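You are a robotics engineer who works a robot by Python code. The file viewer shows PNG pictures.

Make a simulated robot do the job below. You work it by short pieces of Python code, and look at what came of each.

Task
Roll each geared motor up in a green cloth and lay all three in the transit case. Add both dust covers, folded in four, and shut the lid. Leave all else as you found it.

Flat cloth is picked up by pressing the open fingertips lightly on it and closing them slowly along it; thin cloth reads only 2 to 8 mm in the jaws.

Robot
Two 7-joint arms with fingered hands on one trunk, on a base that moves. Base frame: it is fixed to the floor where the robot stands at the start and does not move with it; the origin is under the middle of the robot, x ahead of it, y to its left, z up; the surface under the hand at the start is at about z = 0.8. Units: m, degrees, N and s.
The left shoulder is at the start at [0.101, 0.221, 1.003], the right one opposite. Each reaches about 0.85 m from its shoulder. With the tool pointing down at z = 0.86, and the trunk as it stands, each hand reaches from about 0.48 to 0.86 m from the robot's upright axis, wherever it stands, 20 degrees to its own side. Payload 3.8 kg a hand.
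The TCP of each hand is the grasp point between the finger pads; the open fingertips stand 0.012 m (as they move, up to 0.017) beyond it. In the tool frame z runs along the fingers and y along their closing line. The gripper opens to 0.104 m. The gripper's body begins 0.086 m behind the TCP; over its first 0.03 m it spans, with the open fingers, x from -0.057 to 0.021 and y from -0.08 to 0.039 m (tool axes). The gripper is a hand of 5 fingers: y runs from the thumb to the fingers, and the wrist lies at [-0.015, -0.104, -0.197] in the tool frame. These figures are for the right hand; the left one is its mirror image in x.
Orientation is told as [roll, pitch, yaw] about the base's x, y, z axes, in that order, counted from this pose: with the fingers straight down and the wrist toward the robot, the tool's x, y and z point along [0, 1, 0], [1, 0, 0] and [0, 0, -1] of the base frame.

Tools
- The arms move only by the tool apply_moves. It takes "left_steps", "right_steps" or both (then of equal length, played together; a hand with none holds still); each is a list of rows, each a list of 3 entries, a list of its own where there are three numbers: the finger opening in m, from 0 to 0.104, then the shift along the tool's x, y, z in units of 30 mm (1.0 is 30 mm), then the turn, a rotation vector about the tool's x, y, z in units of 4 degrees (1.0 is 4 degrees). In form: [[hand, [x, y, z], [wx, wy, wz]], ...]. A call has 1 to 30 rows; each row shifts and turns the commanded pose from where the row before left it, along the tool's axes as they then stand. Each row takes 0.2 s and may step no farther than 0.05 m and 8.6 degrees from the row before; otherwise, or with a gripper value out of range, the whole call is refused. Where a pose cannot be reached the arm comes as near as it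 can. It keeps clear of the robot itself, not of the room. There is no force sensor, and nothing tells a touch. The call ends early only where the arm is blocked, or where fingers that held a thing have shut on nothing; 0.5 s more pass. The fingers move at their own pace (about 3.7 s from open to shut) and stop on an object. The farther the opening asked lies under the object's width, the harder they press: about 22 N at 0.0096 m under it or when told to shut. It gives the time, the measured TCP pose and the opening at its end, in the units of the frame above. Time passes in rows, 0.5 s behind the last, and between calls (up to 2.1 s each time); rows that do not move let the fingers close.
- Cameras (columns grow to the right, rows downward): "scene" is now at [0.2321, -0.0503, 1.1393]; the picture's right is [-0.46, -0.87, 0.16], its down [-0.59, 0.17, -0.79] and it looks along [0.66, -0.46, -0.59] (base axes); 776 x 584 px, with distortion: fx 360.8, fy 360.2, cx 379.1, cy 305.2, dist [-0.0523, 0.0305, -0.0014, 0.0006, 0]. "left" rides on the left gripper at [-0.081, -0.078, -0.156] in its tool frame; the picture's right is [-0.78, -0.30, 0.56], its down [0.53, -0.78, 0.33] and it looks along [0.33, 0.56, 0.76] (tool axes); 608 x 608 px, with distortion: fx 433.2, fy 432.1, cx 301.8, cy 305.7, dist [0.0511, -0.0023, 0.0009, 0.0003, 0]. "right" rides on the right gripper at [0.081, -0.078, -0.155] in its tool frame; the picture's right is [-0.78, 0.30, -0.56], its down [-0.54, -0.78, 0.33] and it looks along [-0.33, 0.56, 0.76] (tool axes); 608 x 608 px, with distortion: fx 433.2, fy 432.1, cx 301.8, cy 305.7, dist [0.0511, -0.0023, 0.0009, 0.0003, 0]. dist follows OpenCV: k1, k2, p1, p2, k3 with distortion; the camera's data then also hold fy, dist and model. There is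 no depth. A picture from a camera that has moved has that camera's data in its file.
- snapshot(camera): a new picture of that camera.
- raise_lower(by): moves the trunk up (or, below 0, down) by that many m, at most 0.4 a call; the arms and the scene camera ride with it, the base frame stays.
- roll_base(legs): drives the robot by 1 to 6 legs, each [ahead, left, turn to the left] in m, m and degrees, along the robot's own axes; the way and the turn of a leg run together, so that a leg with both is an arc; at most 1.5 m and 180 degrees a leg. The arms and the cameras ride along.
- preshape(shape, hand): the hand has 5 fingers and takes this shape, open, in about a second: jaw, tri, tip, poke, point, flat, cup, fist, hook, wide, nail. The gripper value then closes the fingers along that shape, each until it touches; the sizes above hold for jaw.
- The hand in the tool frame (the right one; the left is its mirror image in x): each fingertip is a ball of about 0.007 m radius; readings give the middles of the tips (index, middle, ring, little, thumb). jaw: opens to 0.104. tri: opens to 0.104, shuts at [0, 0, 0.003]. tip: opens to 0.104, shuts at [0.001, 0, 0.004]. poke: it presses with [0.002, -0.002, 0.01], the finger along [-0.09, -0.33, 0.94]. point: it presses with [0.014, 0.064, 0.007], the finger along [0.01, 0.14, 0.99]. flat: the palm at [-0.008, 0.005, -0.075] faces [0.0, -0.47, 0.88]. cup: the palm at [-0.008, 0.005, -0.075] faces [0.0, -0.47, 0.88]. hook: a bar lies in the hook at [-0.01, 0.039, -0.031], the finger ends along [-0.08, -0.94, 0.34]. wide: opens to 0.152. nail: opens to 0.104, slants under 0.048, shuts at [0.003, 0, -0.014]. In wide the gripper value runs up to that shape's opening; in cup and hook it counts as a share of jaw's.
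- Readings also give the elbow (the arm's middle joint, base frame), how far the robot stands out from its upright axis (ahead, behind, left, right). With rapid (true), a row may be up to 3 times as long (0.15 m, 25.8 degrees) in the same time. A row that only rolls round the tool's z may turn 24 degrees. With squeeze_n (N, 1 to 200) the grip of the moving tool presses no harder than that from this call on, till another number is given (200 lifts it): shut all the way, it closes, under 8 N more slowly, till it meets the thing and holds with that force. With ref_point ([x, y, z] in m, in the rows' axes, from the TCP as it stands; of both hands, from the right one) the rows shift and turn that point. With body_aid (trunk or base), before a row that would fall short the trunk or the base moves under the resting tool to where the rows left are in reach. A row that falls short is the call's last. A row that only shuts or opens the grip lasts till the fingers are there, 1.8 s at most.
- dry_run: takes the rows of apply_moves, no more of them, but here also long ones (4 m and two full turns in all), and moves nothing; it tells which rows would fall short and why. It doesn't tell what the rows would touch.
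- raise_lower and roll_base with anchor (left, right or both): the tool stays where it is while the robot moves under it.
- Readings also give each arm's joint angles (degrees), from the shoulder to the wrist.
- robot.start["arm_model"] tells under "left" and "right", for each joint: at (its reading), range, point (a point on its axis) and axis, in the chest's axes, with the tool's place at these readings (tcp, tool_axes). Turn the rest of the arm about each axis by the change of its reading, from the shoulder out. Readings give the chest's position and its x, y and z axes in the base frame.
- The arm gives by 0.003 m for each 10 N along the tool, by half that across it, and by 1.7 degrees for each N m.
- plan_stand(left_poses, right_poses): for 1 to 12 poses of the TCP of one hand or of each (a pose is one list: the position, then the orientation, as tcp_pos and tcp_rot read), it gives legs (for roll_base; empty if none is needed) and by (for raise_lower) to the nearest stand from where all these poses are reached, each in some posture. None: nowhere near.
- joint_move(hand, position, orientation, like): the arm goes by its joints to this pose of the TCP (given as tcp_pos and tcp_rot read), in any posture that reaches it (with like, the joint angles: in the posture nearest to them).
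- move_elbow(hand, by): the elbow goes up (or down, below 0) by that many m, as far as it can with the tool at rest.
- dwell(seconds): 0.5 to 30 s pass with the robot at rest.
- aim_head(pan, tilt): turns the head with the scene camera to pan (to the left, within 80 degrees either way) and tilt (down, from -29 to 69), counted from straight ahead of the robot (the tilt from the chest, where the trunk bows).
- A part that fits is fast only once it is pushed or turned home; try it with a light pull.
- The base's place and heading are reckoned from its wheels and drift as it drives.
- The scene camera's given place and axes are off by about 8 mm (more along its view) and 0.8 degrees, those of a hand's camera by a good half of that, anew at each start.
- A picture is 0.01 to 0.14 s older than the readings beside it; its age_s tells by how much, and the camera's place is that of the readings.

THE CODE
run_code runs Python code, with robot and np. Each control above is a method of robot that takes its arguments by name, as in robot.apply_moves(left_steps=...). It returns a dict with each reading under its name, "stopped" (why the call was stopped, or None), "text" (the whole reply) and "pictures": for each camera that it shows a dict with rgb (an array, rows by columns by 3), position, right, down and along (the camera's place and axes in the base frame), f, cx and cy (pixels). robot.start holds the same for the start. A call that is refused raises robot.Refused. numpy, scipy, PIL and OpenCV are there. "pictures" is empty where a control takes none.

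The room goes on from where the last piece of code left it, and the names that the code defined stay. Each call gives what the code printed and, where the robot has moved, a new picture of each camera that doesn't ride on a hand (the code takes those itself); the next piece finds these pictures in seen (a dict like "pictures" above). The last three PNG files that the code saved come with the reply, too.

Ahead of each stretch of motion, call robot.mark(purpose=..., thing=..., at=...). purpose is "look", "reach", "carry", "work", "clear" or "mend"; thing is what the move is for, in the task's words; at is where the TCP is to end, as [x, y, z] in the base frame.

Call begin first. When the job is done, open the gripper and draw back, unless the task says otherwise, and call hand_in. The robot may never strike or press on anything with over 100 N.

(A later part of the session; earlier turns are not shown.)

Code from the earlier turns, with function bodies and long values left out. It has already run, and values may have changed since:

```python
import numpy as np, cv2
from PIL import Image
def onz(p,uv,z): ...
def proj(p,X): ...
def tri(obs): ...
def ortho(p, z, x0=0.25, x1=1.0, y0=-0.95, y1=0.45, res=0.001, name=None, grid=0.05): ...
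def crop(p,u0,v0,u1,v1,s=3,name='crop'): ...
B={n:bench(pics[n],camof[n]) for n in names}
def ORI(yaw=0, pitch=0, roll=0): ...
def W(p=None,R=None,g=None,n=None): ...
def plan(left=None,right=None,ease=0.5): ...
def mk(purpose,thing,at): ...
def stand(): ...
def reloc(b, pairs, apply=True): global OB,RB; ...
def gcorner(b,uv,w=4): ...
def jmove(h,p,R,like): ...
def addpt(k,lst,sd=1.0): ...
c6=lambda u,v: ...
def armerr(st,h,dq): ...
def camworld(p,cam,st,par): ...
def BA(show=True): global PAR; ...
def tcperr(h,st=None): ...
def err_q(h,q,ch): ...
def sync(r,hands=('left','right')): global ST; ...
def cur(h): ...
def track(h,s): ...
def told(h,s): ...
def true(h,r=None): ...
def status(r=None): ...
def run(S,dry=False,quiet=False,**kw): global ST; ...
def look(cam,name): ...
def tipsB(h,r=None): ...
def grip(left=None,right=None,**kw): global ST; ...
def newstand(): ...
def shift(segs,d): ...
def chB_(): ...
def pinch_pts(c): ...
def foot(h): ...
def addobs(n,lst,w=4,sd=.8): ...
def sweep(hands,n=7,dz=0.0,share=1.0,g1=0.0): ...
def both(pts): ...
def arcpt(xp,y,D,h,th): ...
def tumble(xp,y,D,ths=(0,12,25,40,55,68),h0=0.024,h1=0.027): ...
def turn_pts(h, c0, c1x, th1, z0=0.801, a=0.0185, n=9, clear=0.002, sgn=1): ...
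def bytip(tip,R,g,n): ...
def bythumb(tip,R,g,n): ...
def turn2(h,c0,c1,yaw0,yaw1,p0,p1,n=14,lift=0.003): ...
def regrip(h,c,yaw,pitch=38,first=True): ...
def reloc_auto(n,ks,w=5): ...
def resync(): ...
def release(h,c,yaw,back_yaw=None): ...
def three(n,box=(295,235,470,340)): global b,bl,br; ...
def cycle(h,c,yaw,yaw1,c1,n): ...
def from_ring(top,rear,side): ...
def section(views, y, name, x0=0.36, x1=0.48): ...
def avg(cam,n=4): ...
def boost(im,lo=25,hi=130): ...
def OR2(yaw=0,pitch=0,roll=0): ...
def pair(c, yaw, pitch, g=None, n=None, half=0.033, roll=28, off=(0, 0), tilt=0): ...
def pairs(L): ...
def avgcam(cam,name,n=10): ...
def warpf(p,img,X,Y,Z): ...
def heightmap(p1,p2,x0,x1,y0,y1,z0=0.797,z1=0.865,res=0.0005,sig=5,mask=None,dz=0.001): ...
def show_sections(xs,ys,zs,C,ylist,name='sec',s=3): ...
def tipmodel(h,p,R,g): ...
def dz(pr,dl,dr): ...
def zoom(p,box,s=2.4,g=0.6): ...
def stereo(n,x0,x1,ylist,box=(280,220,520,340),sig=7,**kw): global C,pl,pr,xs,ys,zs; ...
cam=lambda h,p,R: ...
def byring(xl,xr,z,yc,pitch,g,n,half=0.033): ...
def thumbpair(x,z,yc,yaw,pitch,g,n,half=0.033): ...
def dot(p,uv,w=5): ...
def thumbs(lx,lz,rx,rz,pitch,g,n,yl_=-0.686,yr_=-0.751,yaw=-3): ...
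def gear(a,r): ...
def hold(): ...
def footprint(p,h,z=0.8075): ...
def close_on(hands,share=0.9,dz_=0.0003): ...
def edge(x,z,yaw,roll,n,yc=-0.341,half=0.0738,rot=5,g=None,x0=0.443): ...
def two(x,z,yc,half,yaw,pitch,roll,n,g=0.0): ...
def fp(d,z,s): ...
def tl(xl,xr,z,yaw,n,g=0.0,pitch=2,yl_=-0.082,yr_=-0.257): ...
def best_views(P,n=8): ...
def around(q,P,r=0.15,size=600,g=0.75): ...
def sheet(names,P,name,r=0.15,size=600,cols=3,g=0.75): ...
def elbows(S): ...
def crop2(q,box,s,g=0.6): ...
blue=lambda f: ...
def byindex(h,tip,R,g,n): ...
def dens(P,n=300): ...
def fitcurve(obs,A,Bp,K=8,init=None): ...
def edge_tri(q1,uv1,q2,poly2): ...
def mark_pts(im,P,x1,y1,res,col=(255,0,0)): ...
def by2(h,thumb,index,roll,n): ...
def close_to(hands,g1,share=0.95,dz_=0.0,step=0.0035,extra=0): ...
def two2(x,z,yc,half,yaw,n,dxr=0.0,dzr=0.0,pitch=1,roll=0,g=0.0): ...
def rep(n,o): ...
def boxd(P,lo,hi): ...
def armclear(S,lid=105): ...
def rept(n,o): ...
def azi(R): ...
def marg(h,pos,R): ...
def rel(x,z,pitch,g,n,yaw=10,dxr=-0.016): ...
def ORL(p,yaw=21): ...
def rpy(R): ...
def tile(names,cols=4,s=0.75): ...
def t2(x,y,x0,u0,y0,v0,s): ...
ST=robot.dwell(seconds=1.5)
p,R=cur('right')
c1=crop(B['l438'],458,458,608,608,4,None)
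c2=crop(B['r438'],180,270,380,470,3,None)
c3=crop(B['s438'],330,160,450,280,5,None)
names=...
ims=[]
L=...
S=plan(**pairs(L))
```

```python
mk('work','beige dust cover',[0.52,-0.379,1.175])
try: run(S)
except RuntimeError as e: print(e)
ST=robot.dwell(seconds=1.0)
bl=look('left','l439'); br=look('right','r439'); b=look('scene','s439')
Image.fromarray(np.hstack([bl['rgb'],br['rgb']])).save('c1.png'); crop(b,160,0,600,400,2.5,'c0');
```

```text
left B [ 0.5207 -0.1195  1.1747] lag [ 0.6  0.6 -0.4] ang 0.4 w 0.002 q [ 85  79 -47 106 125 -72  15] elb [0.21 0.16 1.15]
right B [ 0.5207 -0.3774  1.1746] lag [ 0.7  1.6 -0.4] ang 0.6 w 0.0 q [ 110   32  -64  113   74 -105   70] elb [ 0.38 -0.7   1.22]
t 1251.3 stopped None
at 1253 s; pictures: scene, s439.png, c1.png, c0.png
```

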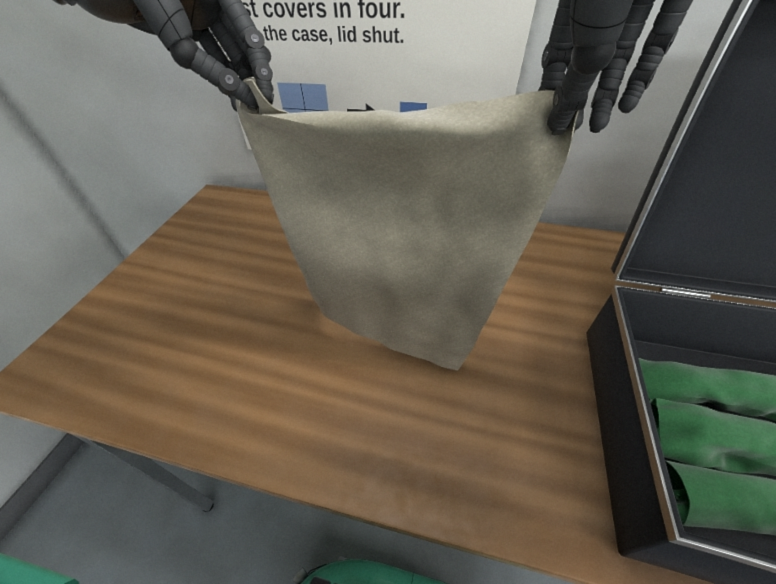

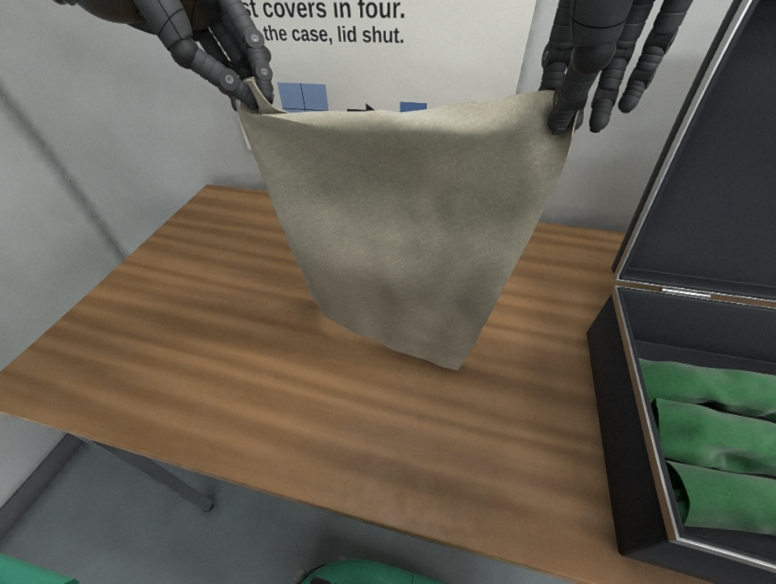

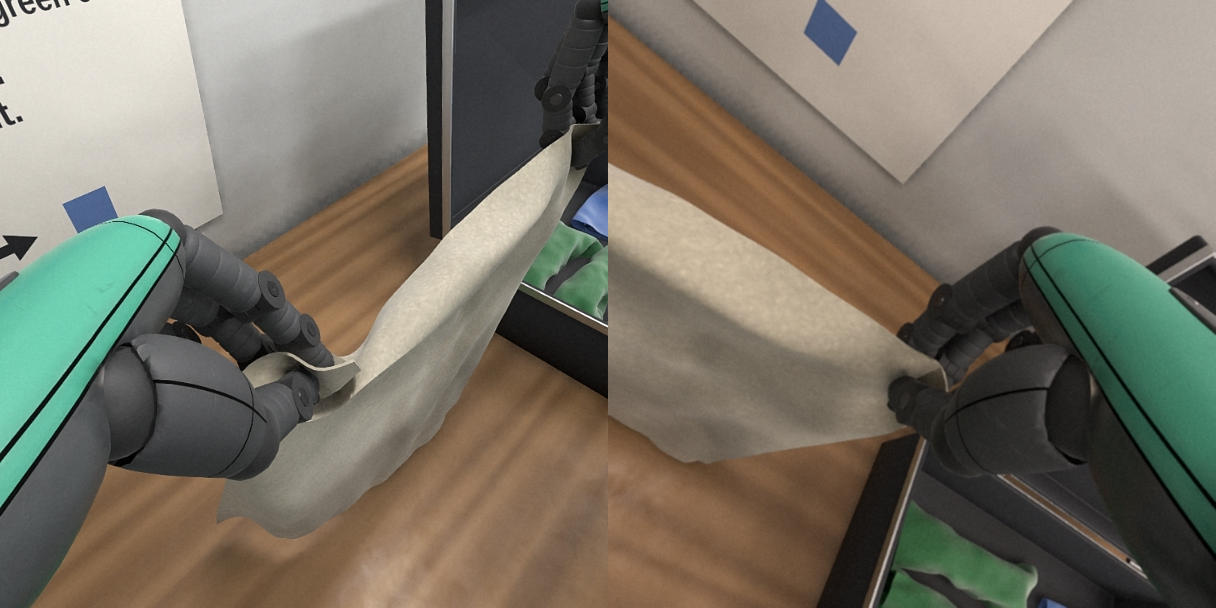

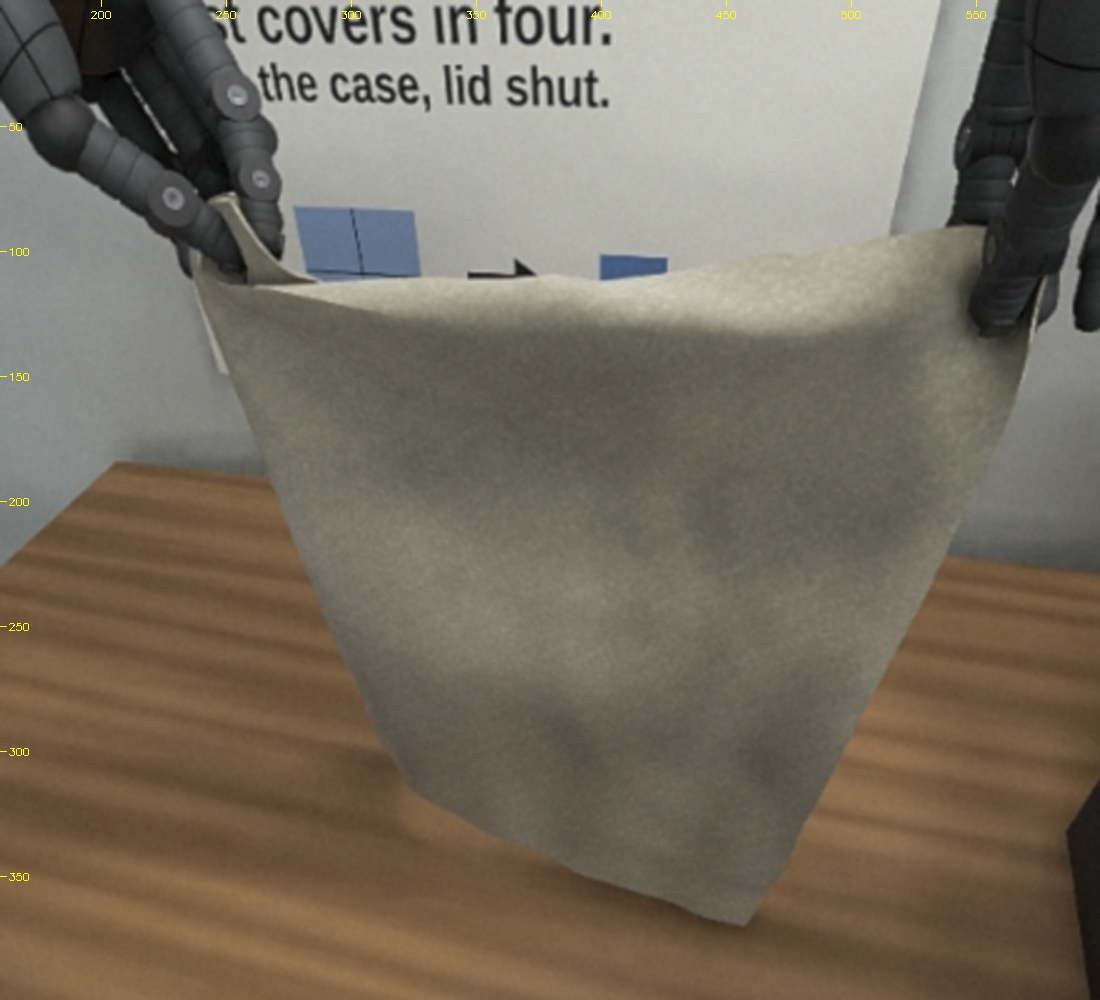

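```python
print(tri([(B['s439'],np.array([458,369.])),(B['r439'],np.array([94,462.]))]))
X=tri([(B['s439'],np.array([458,369.])),(B['r439'],np.array([94,462.]))])[0]; print(proj(B['l439'],X))
polyS=[(458,369),(440,367),(415,358),(392,349),(370,339),(355,333),(325,316),(312,296),(300,268)]
for uv in [(218,520),(232,516),(250,520),(270,533),(293,538),(320,525),(355,500),(390,477),(420,447),(440,428)]: print(uv,edge_tri(B['l439'],np.array(uv,float),B['s439'],polyS))
Image.fromarray(np.hstack([crop(B['l439'],190,360,490,560,3,None),crop(B['r439'],0,330,200,530,3,None)])).save('c0.png')
Image.fromarray(np.hstack([crop(B['r438'],240,320,380,460,5,None),crop(B['r439'],240,320,380,460,5,None)])).save('c1.png'); print(ST['right_fingertips'])
```

```text
(array([ 0.5243, -0.3538,  0.8108]), [array([4.6, 0.1]), array([-6.6, -2.2])])
[438.28706937 421.01035451]
(218, 520) (array([ 0.6952, -0.0926,  0.6181]), np.float64(0.4))
(232, 516) (array([ 0.6778, -0.1094,  0.6388]), np.float64(0.4))
(250, 520) (array([ 0.6382, -0.1193,  0.6965]), np.float64(0.4))
(270, 533) (array([ 0.5857, -0.1177,  0.7854]), np.float64(0.1))
(293, 538) (array([ 0.5493, -0.1228,  0.8555]), np.float64(0.0))
(320, 525) (array([ 0.542 , -0.1538,  0.8359]), np.float64(0.0))
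(355, 500) (array([ 0.533 , -0.1994,  0.8325]), np.float64(0.2))
(390, 477) (array([ 0.5213, -0.246 ,  0.8316]), np.float64(0.2))
(420, 447) (array([ 0.5206, -0.3085,  0.8118]), np.float64(0.3))
(440, 428) (array([ 0.5163, -0.3423,  0.8193]), np.float64(0.3))
[[0.0078, 0.0093, 0.0046], [-0.0098, 0.0042, 0.0017], [-0.0266, 0.0023, 0.001], [-0.0424, 0.0045, -0.0122], [0.0017, -0.0006, 0.0013]]
at 1253 s; pictures: c0.png, c1.png
```

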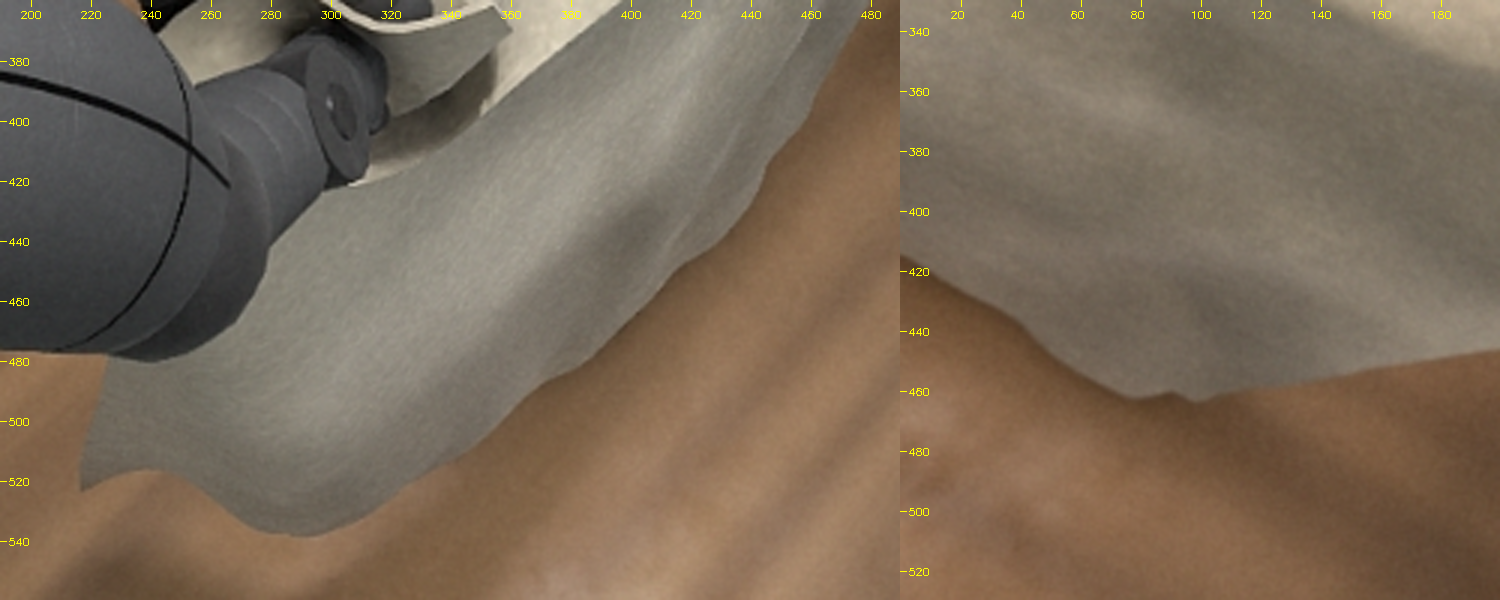

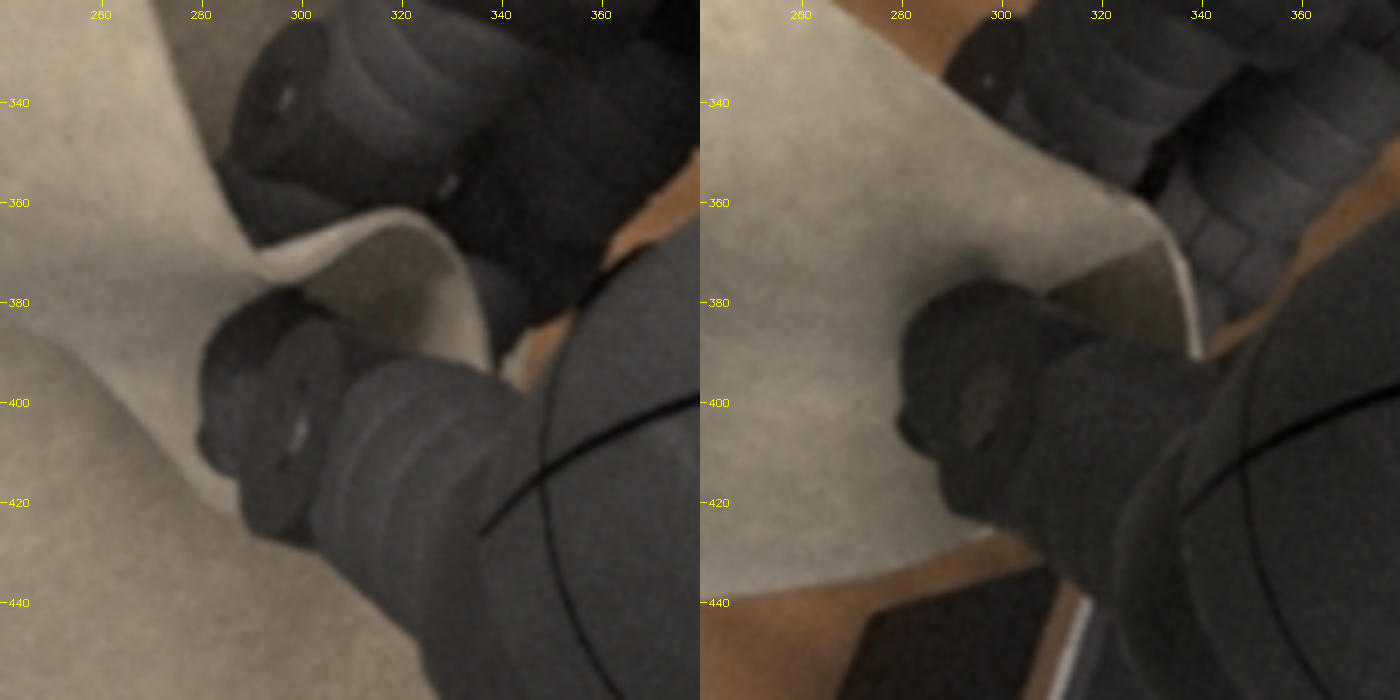

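```python
YL,YR=-0.120,-0.380
def f2(x,z,n,RL,RR_,dzl=-0.017,dxl=0.0,g=0.0): return W([x+dxl,YL,z+dzl],RL,g,n),W([x,YR,z],RR_,g,n)
L=[f2(0.527,1.172,5,ORI(-12,6,-38),ORI(5,2,0)),f2(0.56,1.148,5,ORI(-6,5,-38),ORI(5,1,0)),f2(0.62,1.112,6,ORI(-8,5,-36),ORI(5,1,0))]
S=plan(**pairs(L)); print(run(S,dry=True)); elbows(S)
mk('work','beige dust cover',[0.62,YR,1.112])
try: run(S)
except RuntimeError as e: print(e)
bl=look('left','l440'); br=look('right','r440'); b=look('scene','s440')
Image.fromarray(np.hstack([bl['rgb'],br['rgb']])).save('c1.png'); crop(b,240,100,580,400,3,'c0');
```

```text
16 rows: every row is in reach
True
left elbow zmin 1.13 end [0.23 0.15 1.13] margin 25.0 j 3 qend [ 79.  73. -54. 105.  99. -57.  36.]
right elbow zmin 1.22 end [ 0.38 -0.69  1.22] margin 10.0 j 5 qend [112.  32. -81. 100.  71. -87.  62.]
left B [ 0.6208 -0.1194  1.0943] lag [ 0.8  0.5 -0.7] ang 0.3 w 0.002 q [ 82  74 -57 105 100 -56  35] elb [0.23 0.15 1.14]
right B [ 0.6201 -0.3796  1.1117] lag [-0.1  0.5 -0.8] ang 0.6 w 0.0 q [106  31 -74  99  66 -91  60] elb [ 0.39 -0.69  1.2 ]
t 1256.9 stopped None
at 1257 s; pictures: scene, s440.png, c1.png, c0.png
```

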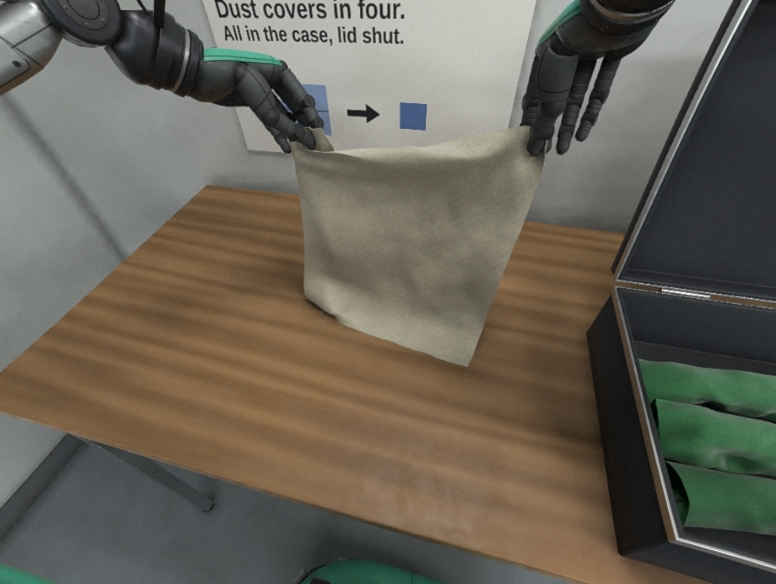

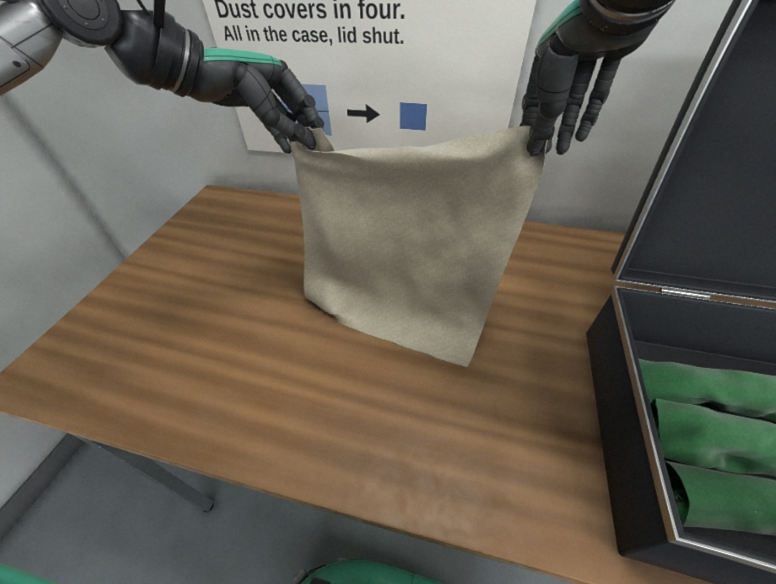

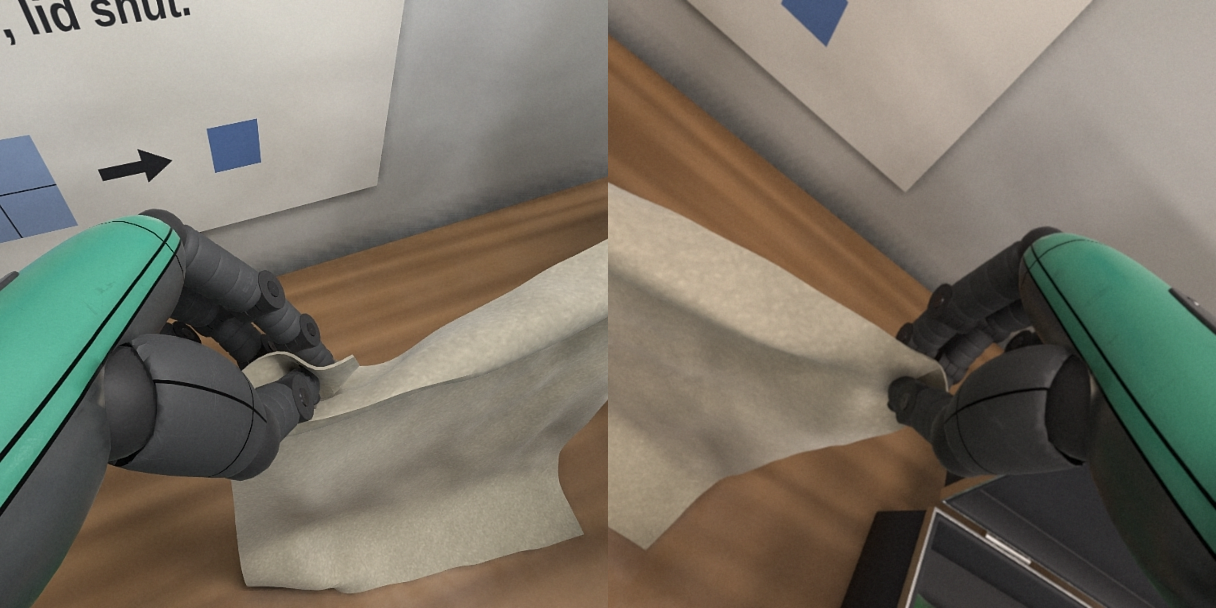

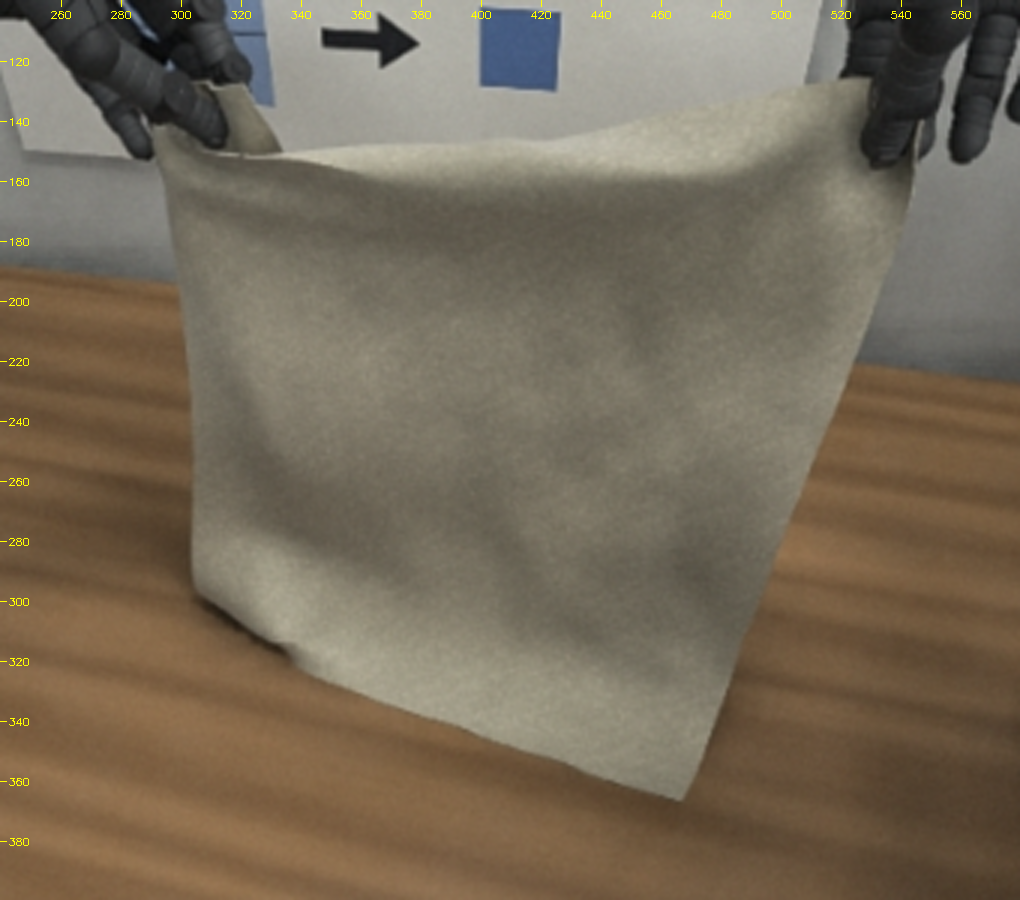

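```python
for uv in [(467,366),(400,345),(340,322),(335,314),(305,298)]: print('s',uv,np.ravel(onz(B['s440'],np.array(uv,float),0.803)).round(3))
for uv in [(583,533),(450,565),(350,593),(330,588),(246,585)]: print('l',uv,np.ravel(onz(B['l440'],np.array(uv,float),0.803)).round(3))
print('r',np.ravel(onz(B['r440'],np.array([38,548.]),0.803)).round(3))
print(tri([(B['s440'],np.array([305,298.])),(B['l440'],np.array([246,585.]))]))
Image.fromarray(np.hstack([crop(B['l440'],200,448,400,608,5,None),crop(B['s440'],280,260,380,340,10,None)])).save('c0.png')
```

```text
s (467, 366) [ 0.537 -0.36   0.803]
s (400, 345) [ 0.552 -0.251  0.803]
s (340, 322) [ 0.576 -0.14   0.803]
s (335, 314) [ 0.591 -0.125  0.803]
s (305, 298) [ 0.615 -0.058  0.803]
l (583, 533) [ 0.538 -0.357  0.803]
l (450, 565) [ 0.56  -0.23   0.803]
l (350, 593) [ 0.575 -0.139  0.803]
l (330, 588) [ 0.584 -0.125  0.803]
l (246, 585) [ 0.614 -0.059  0.803]
r [ 0.538 -0.36   0.803]
(array([ 0.6136, -0.0586,  0.8047]), [array([ 0.1, -0. ]), array([-0.1,  0.2])])
at 1257 s; pictures: c0.png
```

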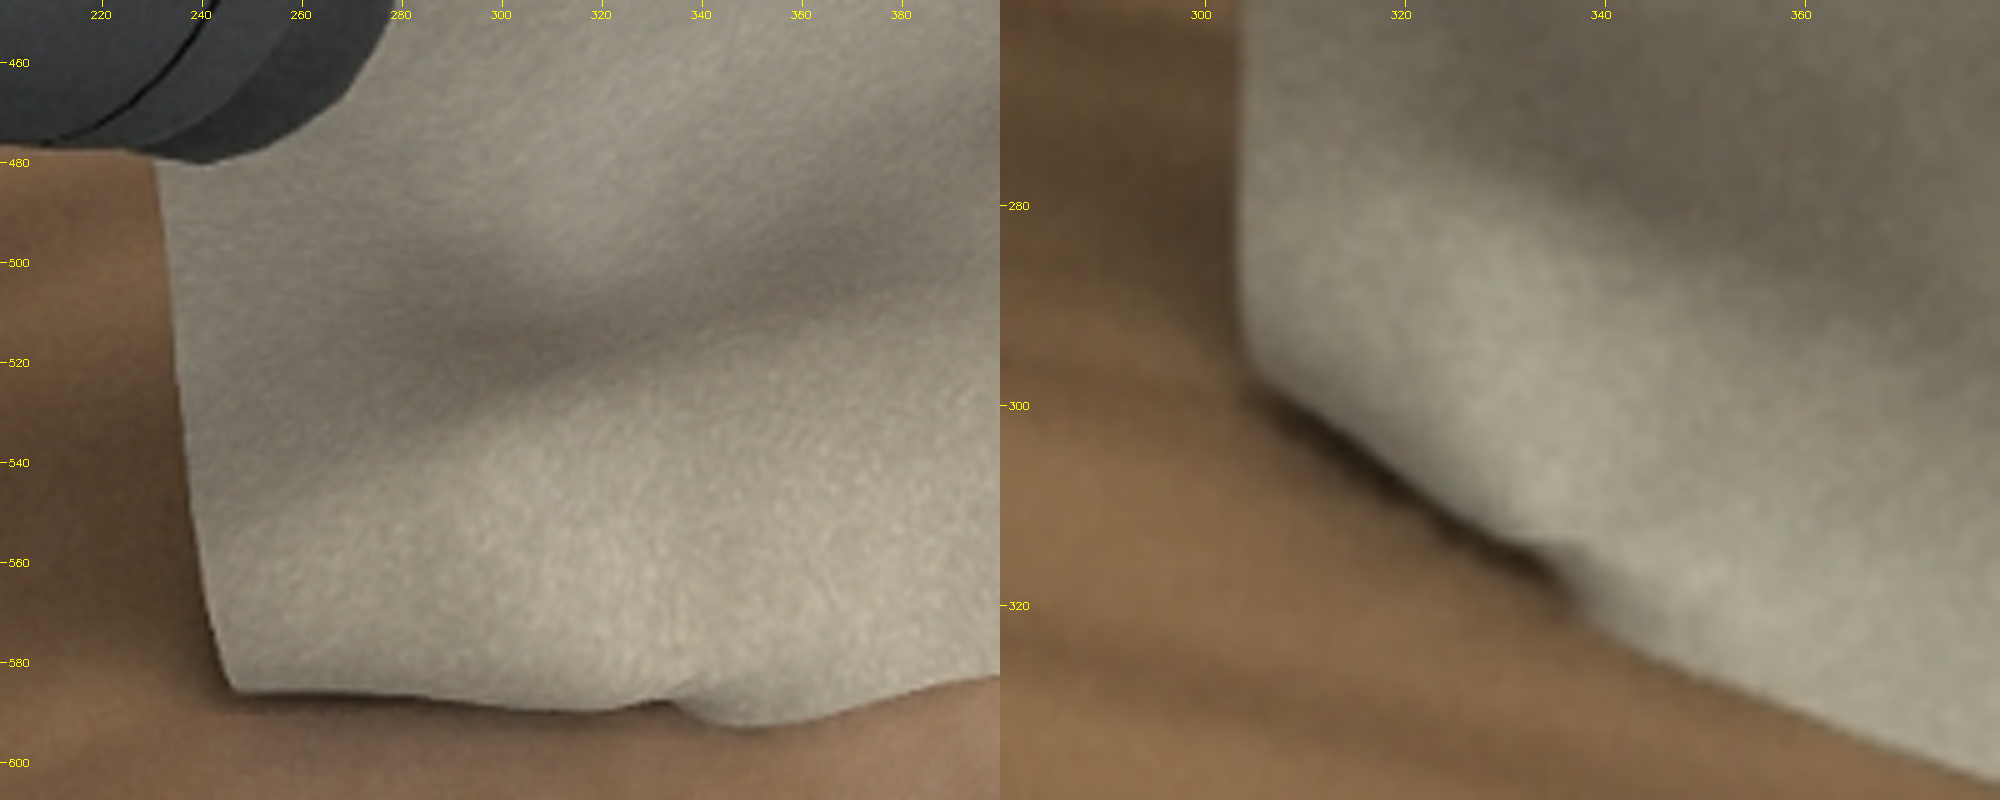

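```python
R0s=np.array([0.538,-0.359]); ang=-9.5; el=np.array([np.cos(np.radians(ang)),np.sin(np.radians(ang))]); ew=np.array([-el[1],el[0]])
def sh(s,w,z): return [*(R0s+s*el+w*ew),z]
L=[(W(sh(0.105,0.262,1.05),ORI(-18,5,-33),0.0,6),W(sh(0.135,0.002,1.068),ORI(2,1,0),0.0,6)),
   (W(sh(0.168,0.272,0.995),ORI(-30,5,-28),0.0,6),W(sh(0.18,0.012,1.022),ORI(-2,1,0),0.0,6)),
   (W(sh(0.207,0.276,0.946),ORI(-40,5,-23),0.0,6),W(sh(0.212,0.016,0.978),ORI(-4,2,0),0.0,6))]
S=plan(**pairs(L)); print(run(S,dry=True)); elbows(S); armclear(S)
print(np.round([np.linalg.norm(a[0]-c[0]) for a,c in zip(S['left'],S['right'])],3)); print(L[-1][0]['p'],L[-1][1]['p'])
```

```text
18 rows: left hand would fall short: row 16, 17, 18 (row 16: the arm is stretched; short by 0.006 m and 1.0 degrees; the last pose is in reach with the trunk moved by -0.05 m; with body_aid the robot looks for a place from which the rows are in reach)
False
left elbow zmin 1.11 end [ 0.41 -0.06  1.13] margin 8.0 j 3 qend [ 91.  17. -58.  10. 105. -74. -46.]
right elbow zmin 1.15 end [ 0.41 -0.63  1.15] margin 25.0 j 5 qend [ 97.  18. -85.  70.  55. -73.  60.]
left axis to case (np.float64(0.52), 17, 5) lid (np.float64(0.547), 17, 18) table (np.float64(0.308), 9, 11)
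right axis to case (np.float64(0.245), 17, 11) lid (np.float64(0.176), 17, 21) table (np.float64(0.35), 17, 11)
[0.261 0.261 0.262 0.262 0.262 0.262 0.262 0.262 0.262 0.262 0.262 0.262
 0.262 0.262 0.262 0.262 0.262 0.262]
[np.float64(0.787714258735754), np.float64(-0.12095002838888436), 0.946] [np.float64(0.749733309219664), np.float64(-0.3782095228178679), 0.978]
at 1257 s; pictures: scene
```

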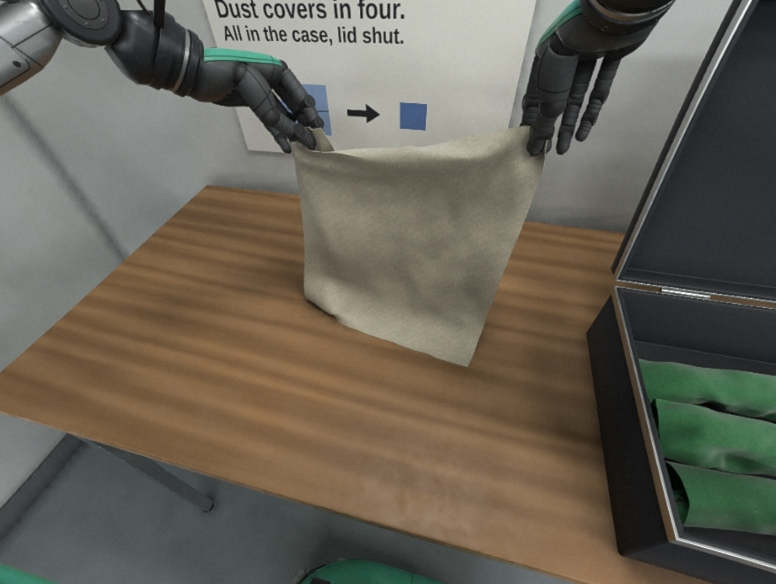

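```python
L=[(W(sh(0.105,0.262,1.05),ORI(-14,7,-33),0.0,6),W(sh(0.135,0.002,1.068),ORI(2,1,0),0.0,6)),
   (W(sh(0.165,0.272,0.996),ORI(-19,10,-28),0.0,6),W(sh(0.18,0.012,1.022),ORI(-2,1,0),0.0,6)),
   (W(sh(0.200,0.275,0.948),ORI(-24,13,-23),0.0,6),W(sh(0.21,0.016,0.978),ORI(-4,2,0),0.0,6))]
S=plan(**pairs(L)); ok=run(S,dry=True); elbows(S)
if ok:
    mk('work','beige dust cover',L[-1][1]['p'])
    try: run(S)
    except RuntimeError as e: print(e)
    bl=look('left','l441'); br=look('right','r441'); b=look('scene','s441')
    Image.fromarray(np.hstack([bl['rgb'],br['rgb']])).save('c1.png'); crop(b,260,140,540,390,4,'c0');
    ortho(b,0.803,0.48,0.82,-0.45,0.0,0.0005,'c2')
```

```text
18 rows: every row is in reach
left elbow zmin 1.08 end [0.35 0.05 1.08] margin 40.0 j 3 qend [ 77.  41. -59.  58. 100. -50. -12.]
right elbow zmin 1.15 end [ 0.41 -0.63  1.15] margin 25.0 j 5 qend [ 97.  19. -85.  71.  55. -73.  60.]
left B [ 0.782  -0.1204  0.9475] lag [ 1.3  0.4 -0.6] ang 0.4 w 0.002 q [ 76  40 -58  58  98 -51 -12] elb [0.35 0.05 1.08]
right B [ 0.7471 -0.3785  0.977 ] lag [-0.9 -0.6 -1.2] ang 0.5 w 0.0 q [ 95  19 -82  71  52 -74  59] elb [ 0.41 -0.63  1.14]
t 1261.4 stopped None
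at 1262 s; pictures: scene, c1.png, c0.png, c2.png
```

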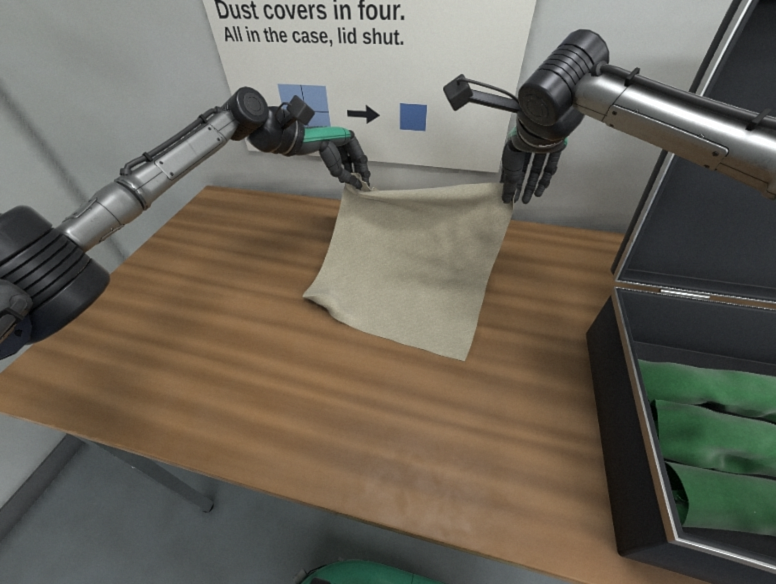

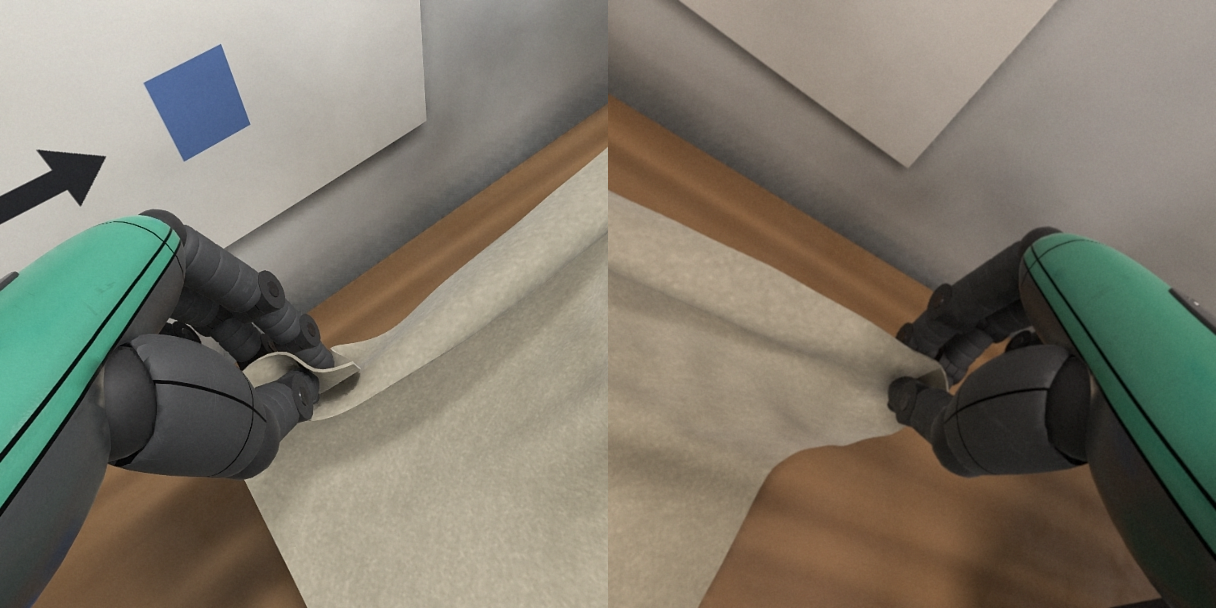

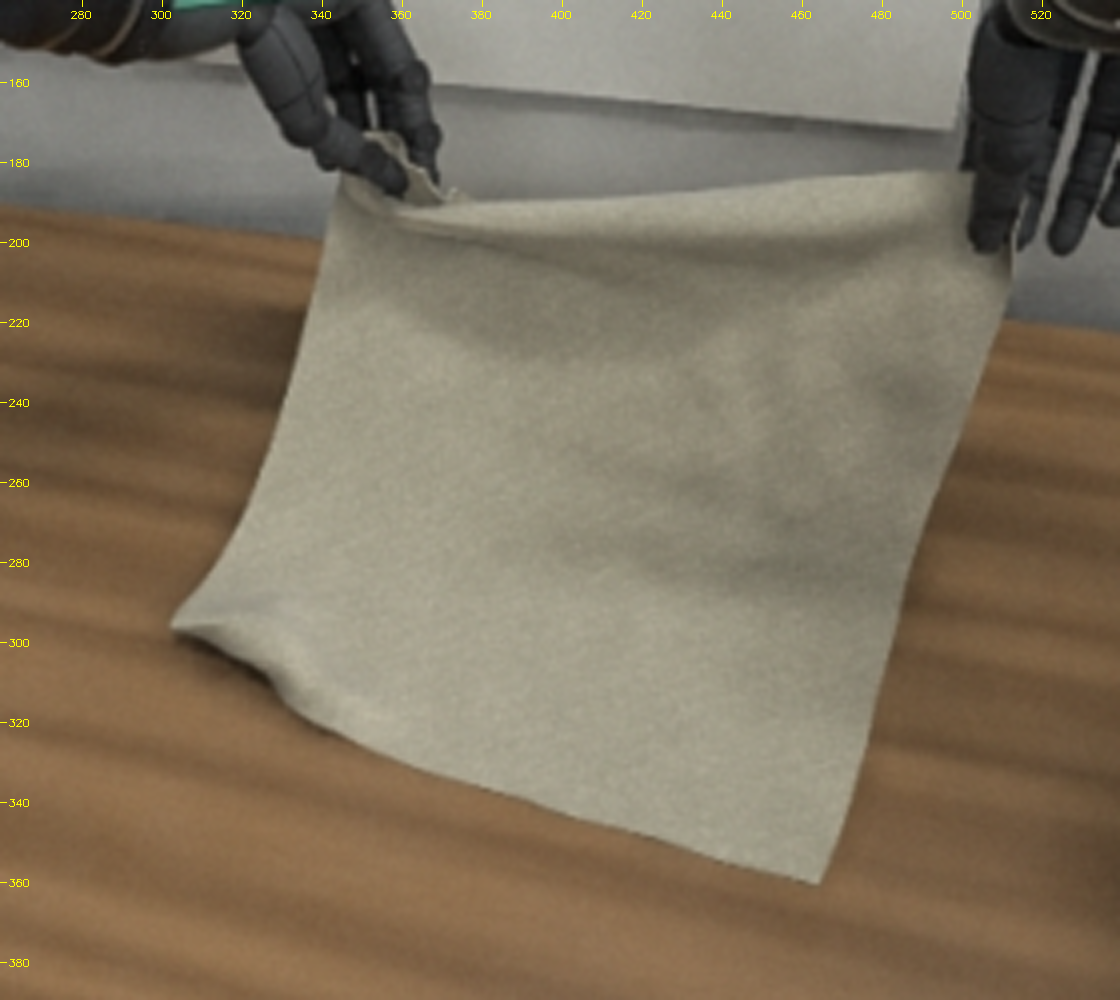

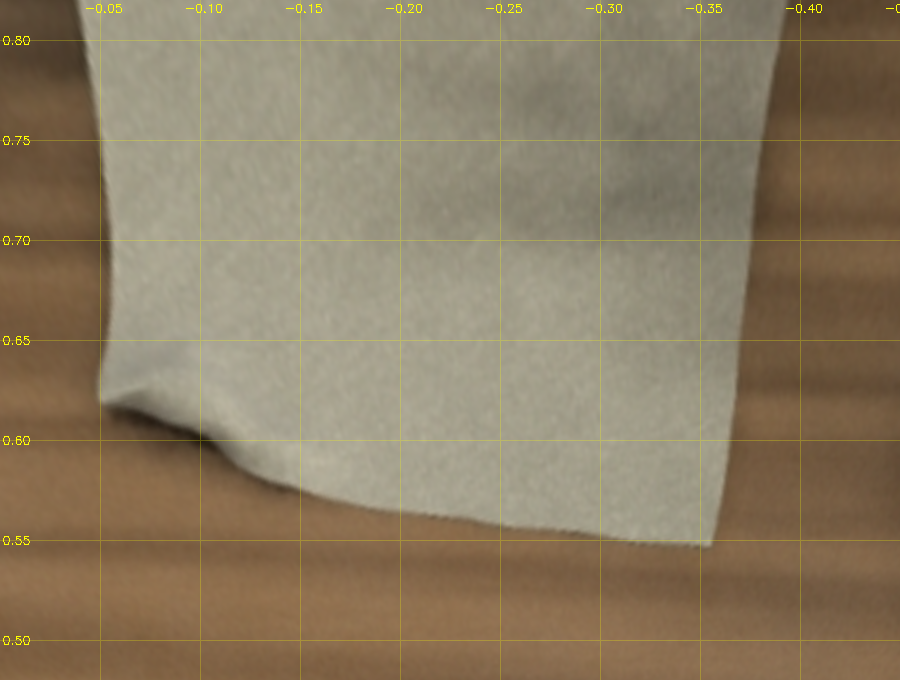

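```python
R0s=np.array([0.547,-0.356]); ang=-6.6; el=np.array([np.cos(np.radians(ang)),np.sin(np.radians(ang))]); ew=np.array([-el[1],el[0]])
for h in ('left','right'): d=cur(h)[0][:2]-R0s; print(h,(d@el).round(3),(d@ew).round(3))
L=[(W(sh(0.170,0.267,0.940),ORI(-35,10,-20),0.0,4),W(sh(0.165,0.005,0.968),ORI(-3,7,0),0.0,4)),
   (W(sh(0.110,0.274,0.915),ORI(-52,6,-14),0.0,5),W(sh(0.105,0.011,0.937),ORI(-1,13,0),0.0,5)),
   (W(sh(0.062,0.279,0.878),ORI(-68,3,-7),0.0,5),W(sh(0.062,0.015,0.890),ORI(1,18,0),0.0,5)),
   (W(sh(0.038,0.281,0.843),ORI(-80,1,-2),0.0,4),W(sh(0.044,0.017,0.848),ORI(3,21,0),0.0,4)),
   (W(sh(0.028,0.282,0.821),ORI(-84,1,0),0.0,4),W(sh(0.037,0.017,0.821),ORI(3,22,0),0.0,4))]
S=plan(**pairs(L)); ok=run(S,dry=True); elbows(S); armclear(S)
print(np.round([np.linalg.norm(a[0]-c[0]) for a,c in zip(S['left'],S['right'])],3))
```

```text
left 0.205 0.261
right 0.202 0.001
22 rows: every row is in reach
left elbow zmin 1.05 end [0.29 0.1  1.05] margin 40.0 j 5 qend [ 60.  53. -57.  76. 105. -73. -74.]
right elbow zmin 1.05 end [ 0.37 -0.68  1.05] margin 30.0 j 3 qend [  76.   30. -101.  112.    3.  -79.   98.]
left axis to case (np.float64(0.534), 0, 0) lid (np.float64(0.564), 0, 23) table (np.float64(0.216), 21, 23)
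right axis to case (np.float64(0.104), 21, 18) lid (np.float64(0.182), 0, 21) table (np.float64(0.165), 21, 23)
[0.261 0.262 0.263 0.264 0.264 0.264 0.264 0.264 0.264 0.264 0.264 0.264
 0.264 0.264 0.264 0.264 0.264 0.264 0.264 0.265 0.265 0.265]
at 1262 s; pictures: scene
```

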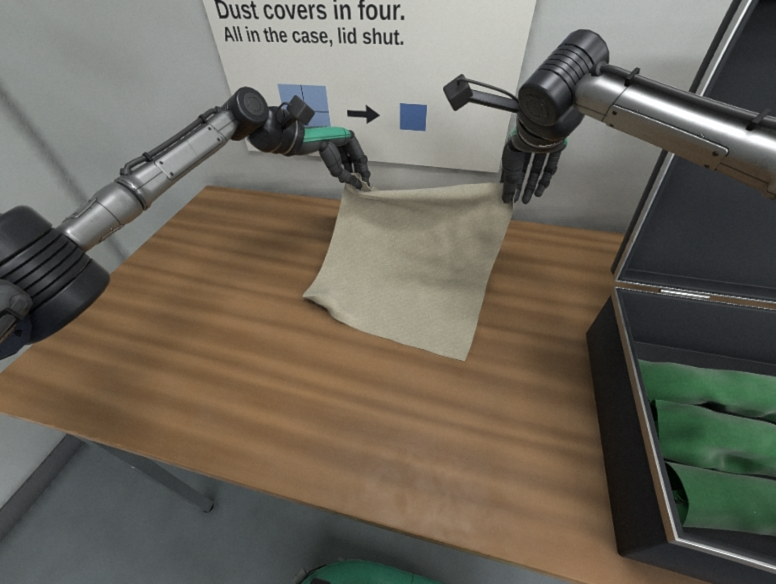

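```python
mk('work','beige dust cover',L[-1][1]['p'])
try: run(S)
except RuntimeError as e: print(e)
bl=look('left','l442'); br=look('right','r442'); b=look('scene','s442')
Image.fromarray(np.hstack([bl['rgb'],br['rgb']])).save('c1.png'); crop(b,260,200,540,400,4,'c0');
ortho(b,0.805,0.48,0.82,-0.45,0.0,0.0005,'c2');
```

```text
left B [ 0.6074 -0.079   0.8214] lag [ 0.2 -0.1  0.5] ang 0.3 w 0.0007 q [ 62  54 -59  76 107 -73 -74] elb [0.29 0.1  1.05]
right B [ 0.5847 -0.341   0.8209] lag [-0.9  2.3  0. ] ang 0.7 w 0.0 q [  78   30 -103  112    4  -78  100] elb [ 0.38 -0.68  1.06]
t 1266.7 stopped None
at 1267 s; pictures: scene, c1.png, c0.png, c2.png
```

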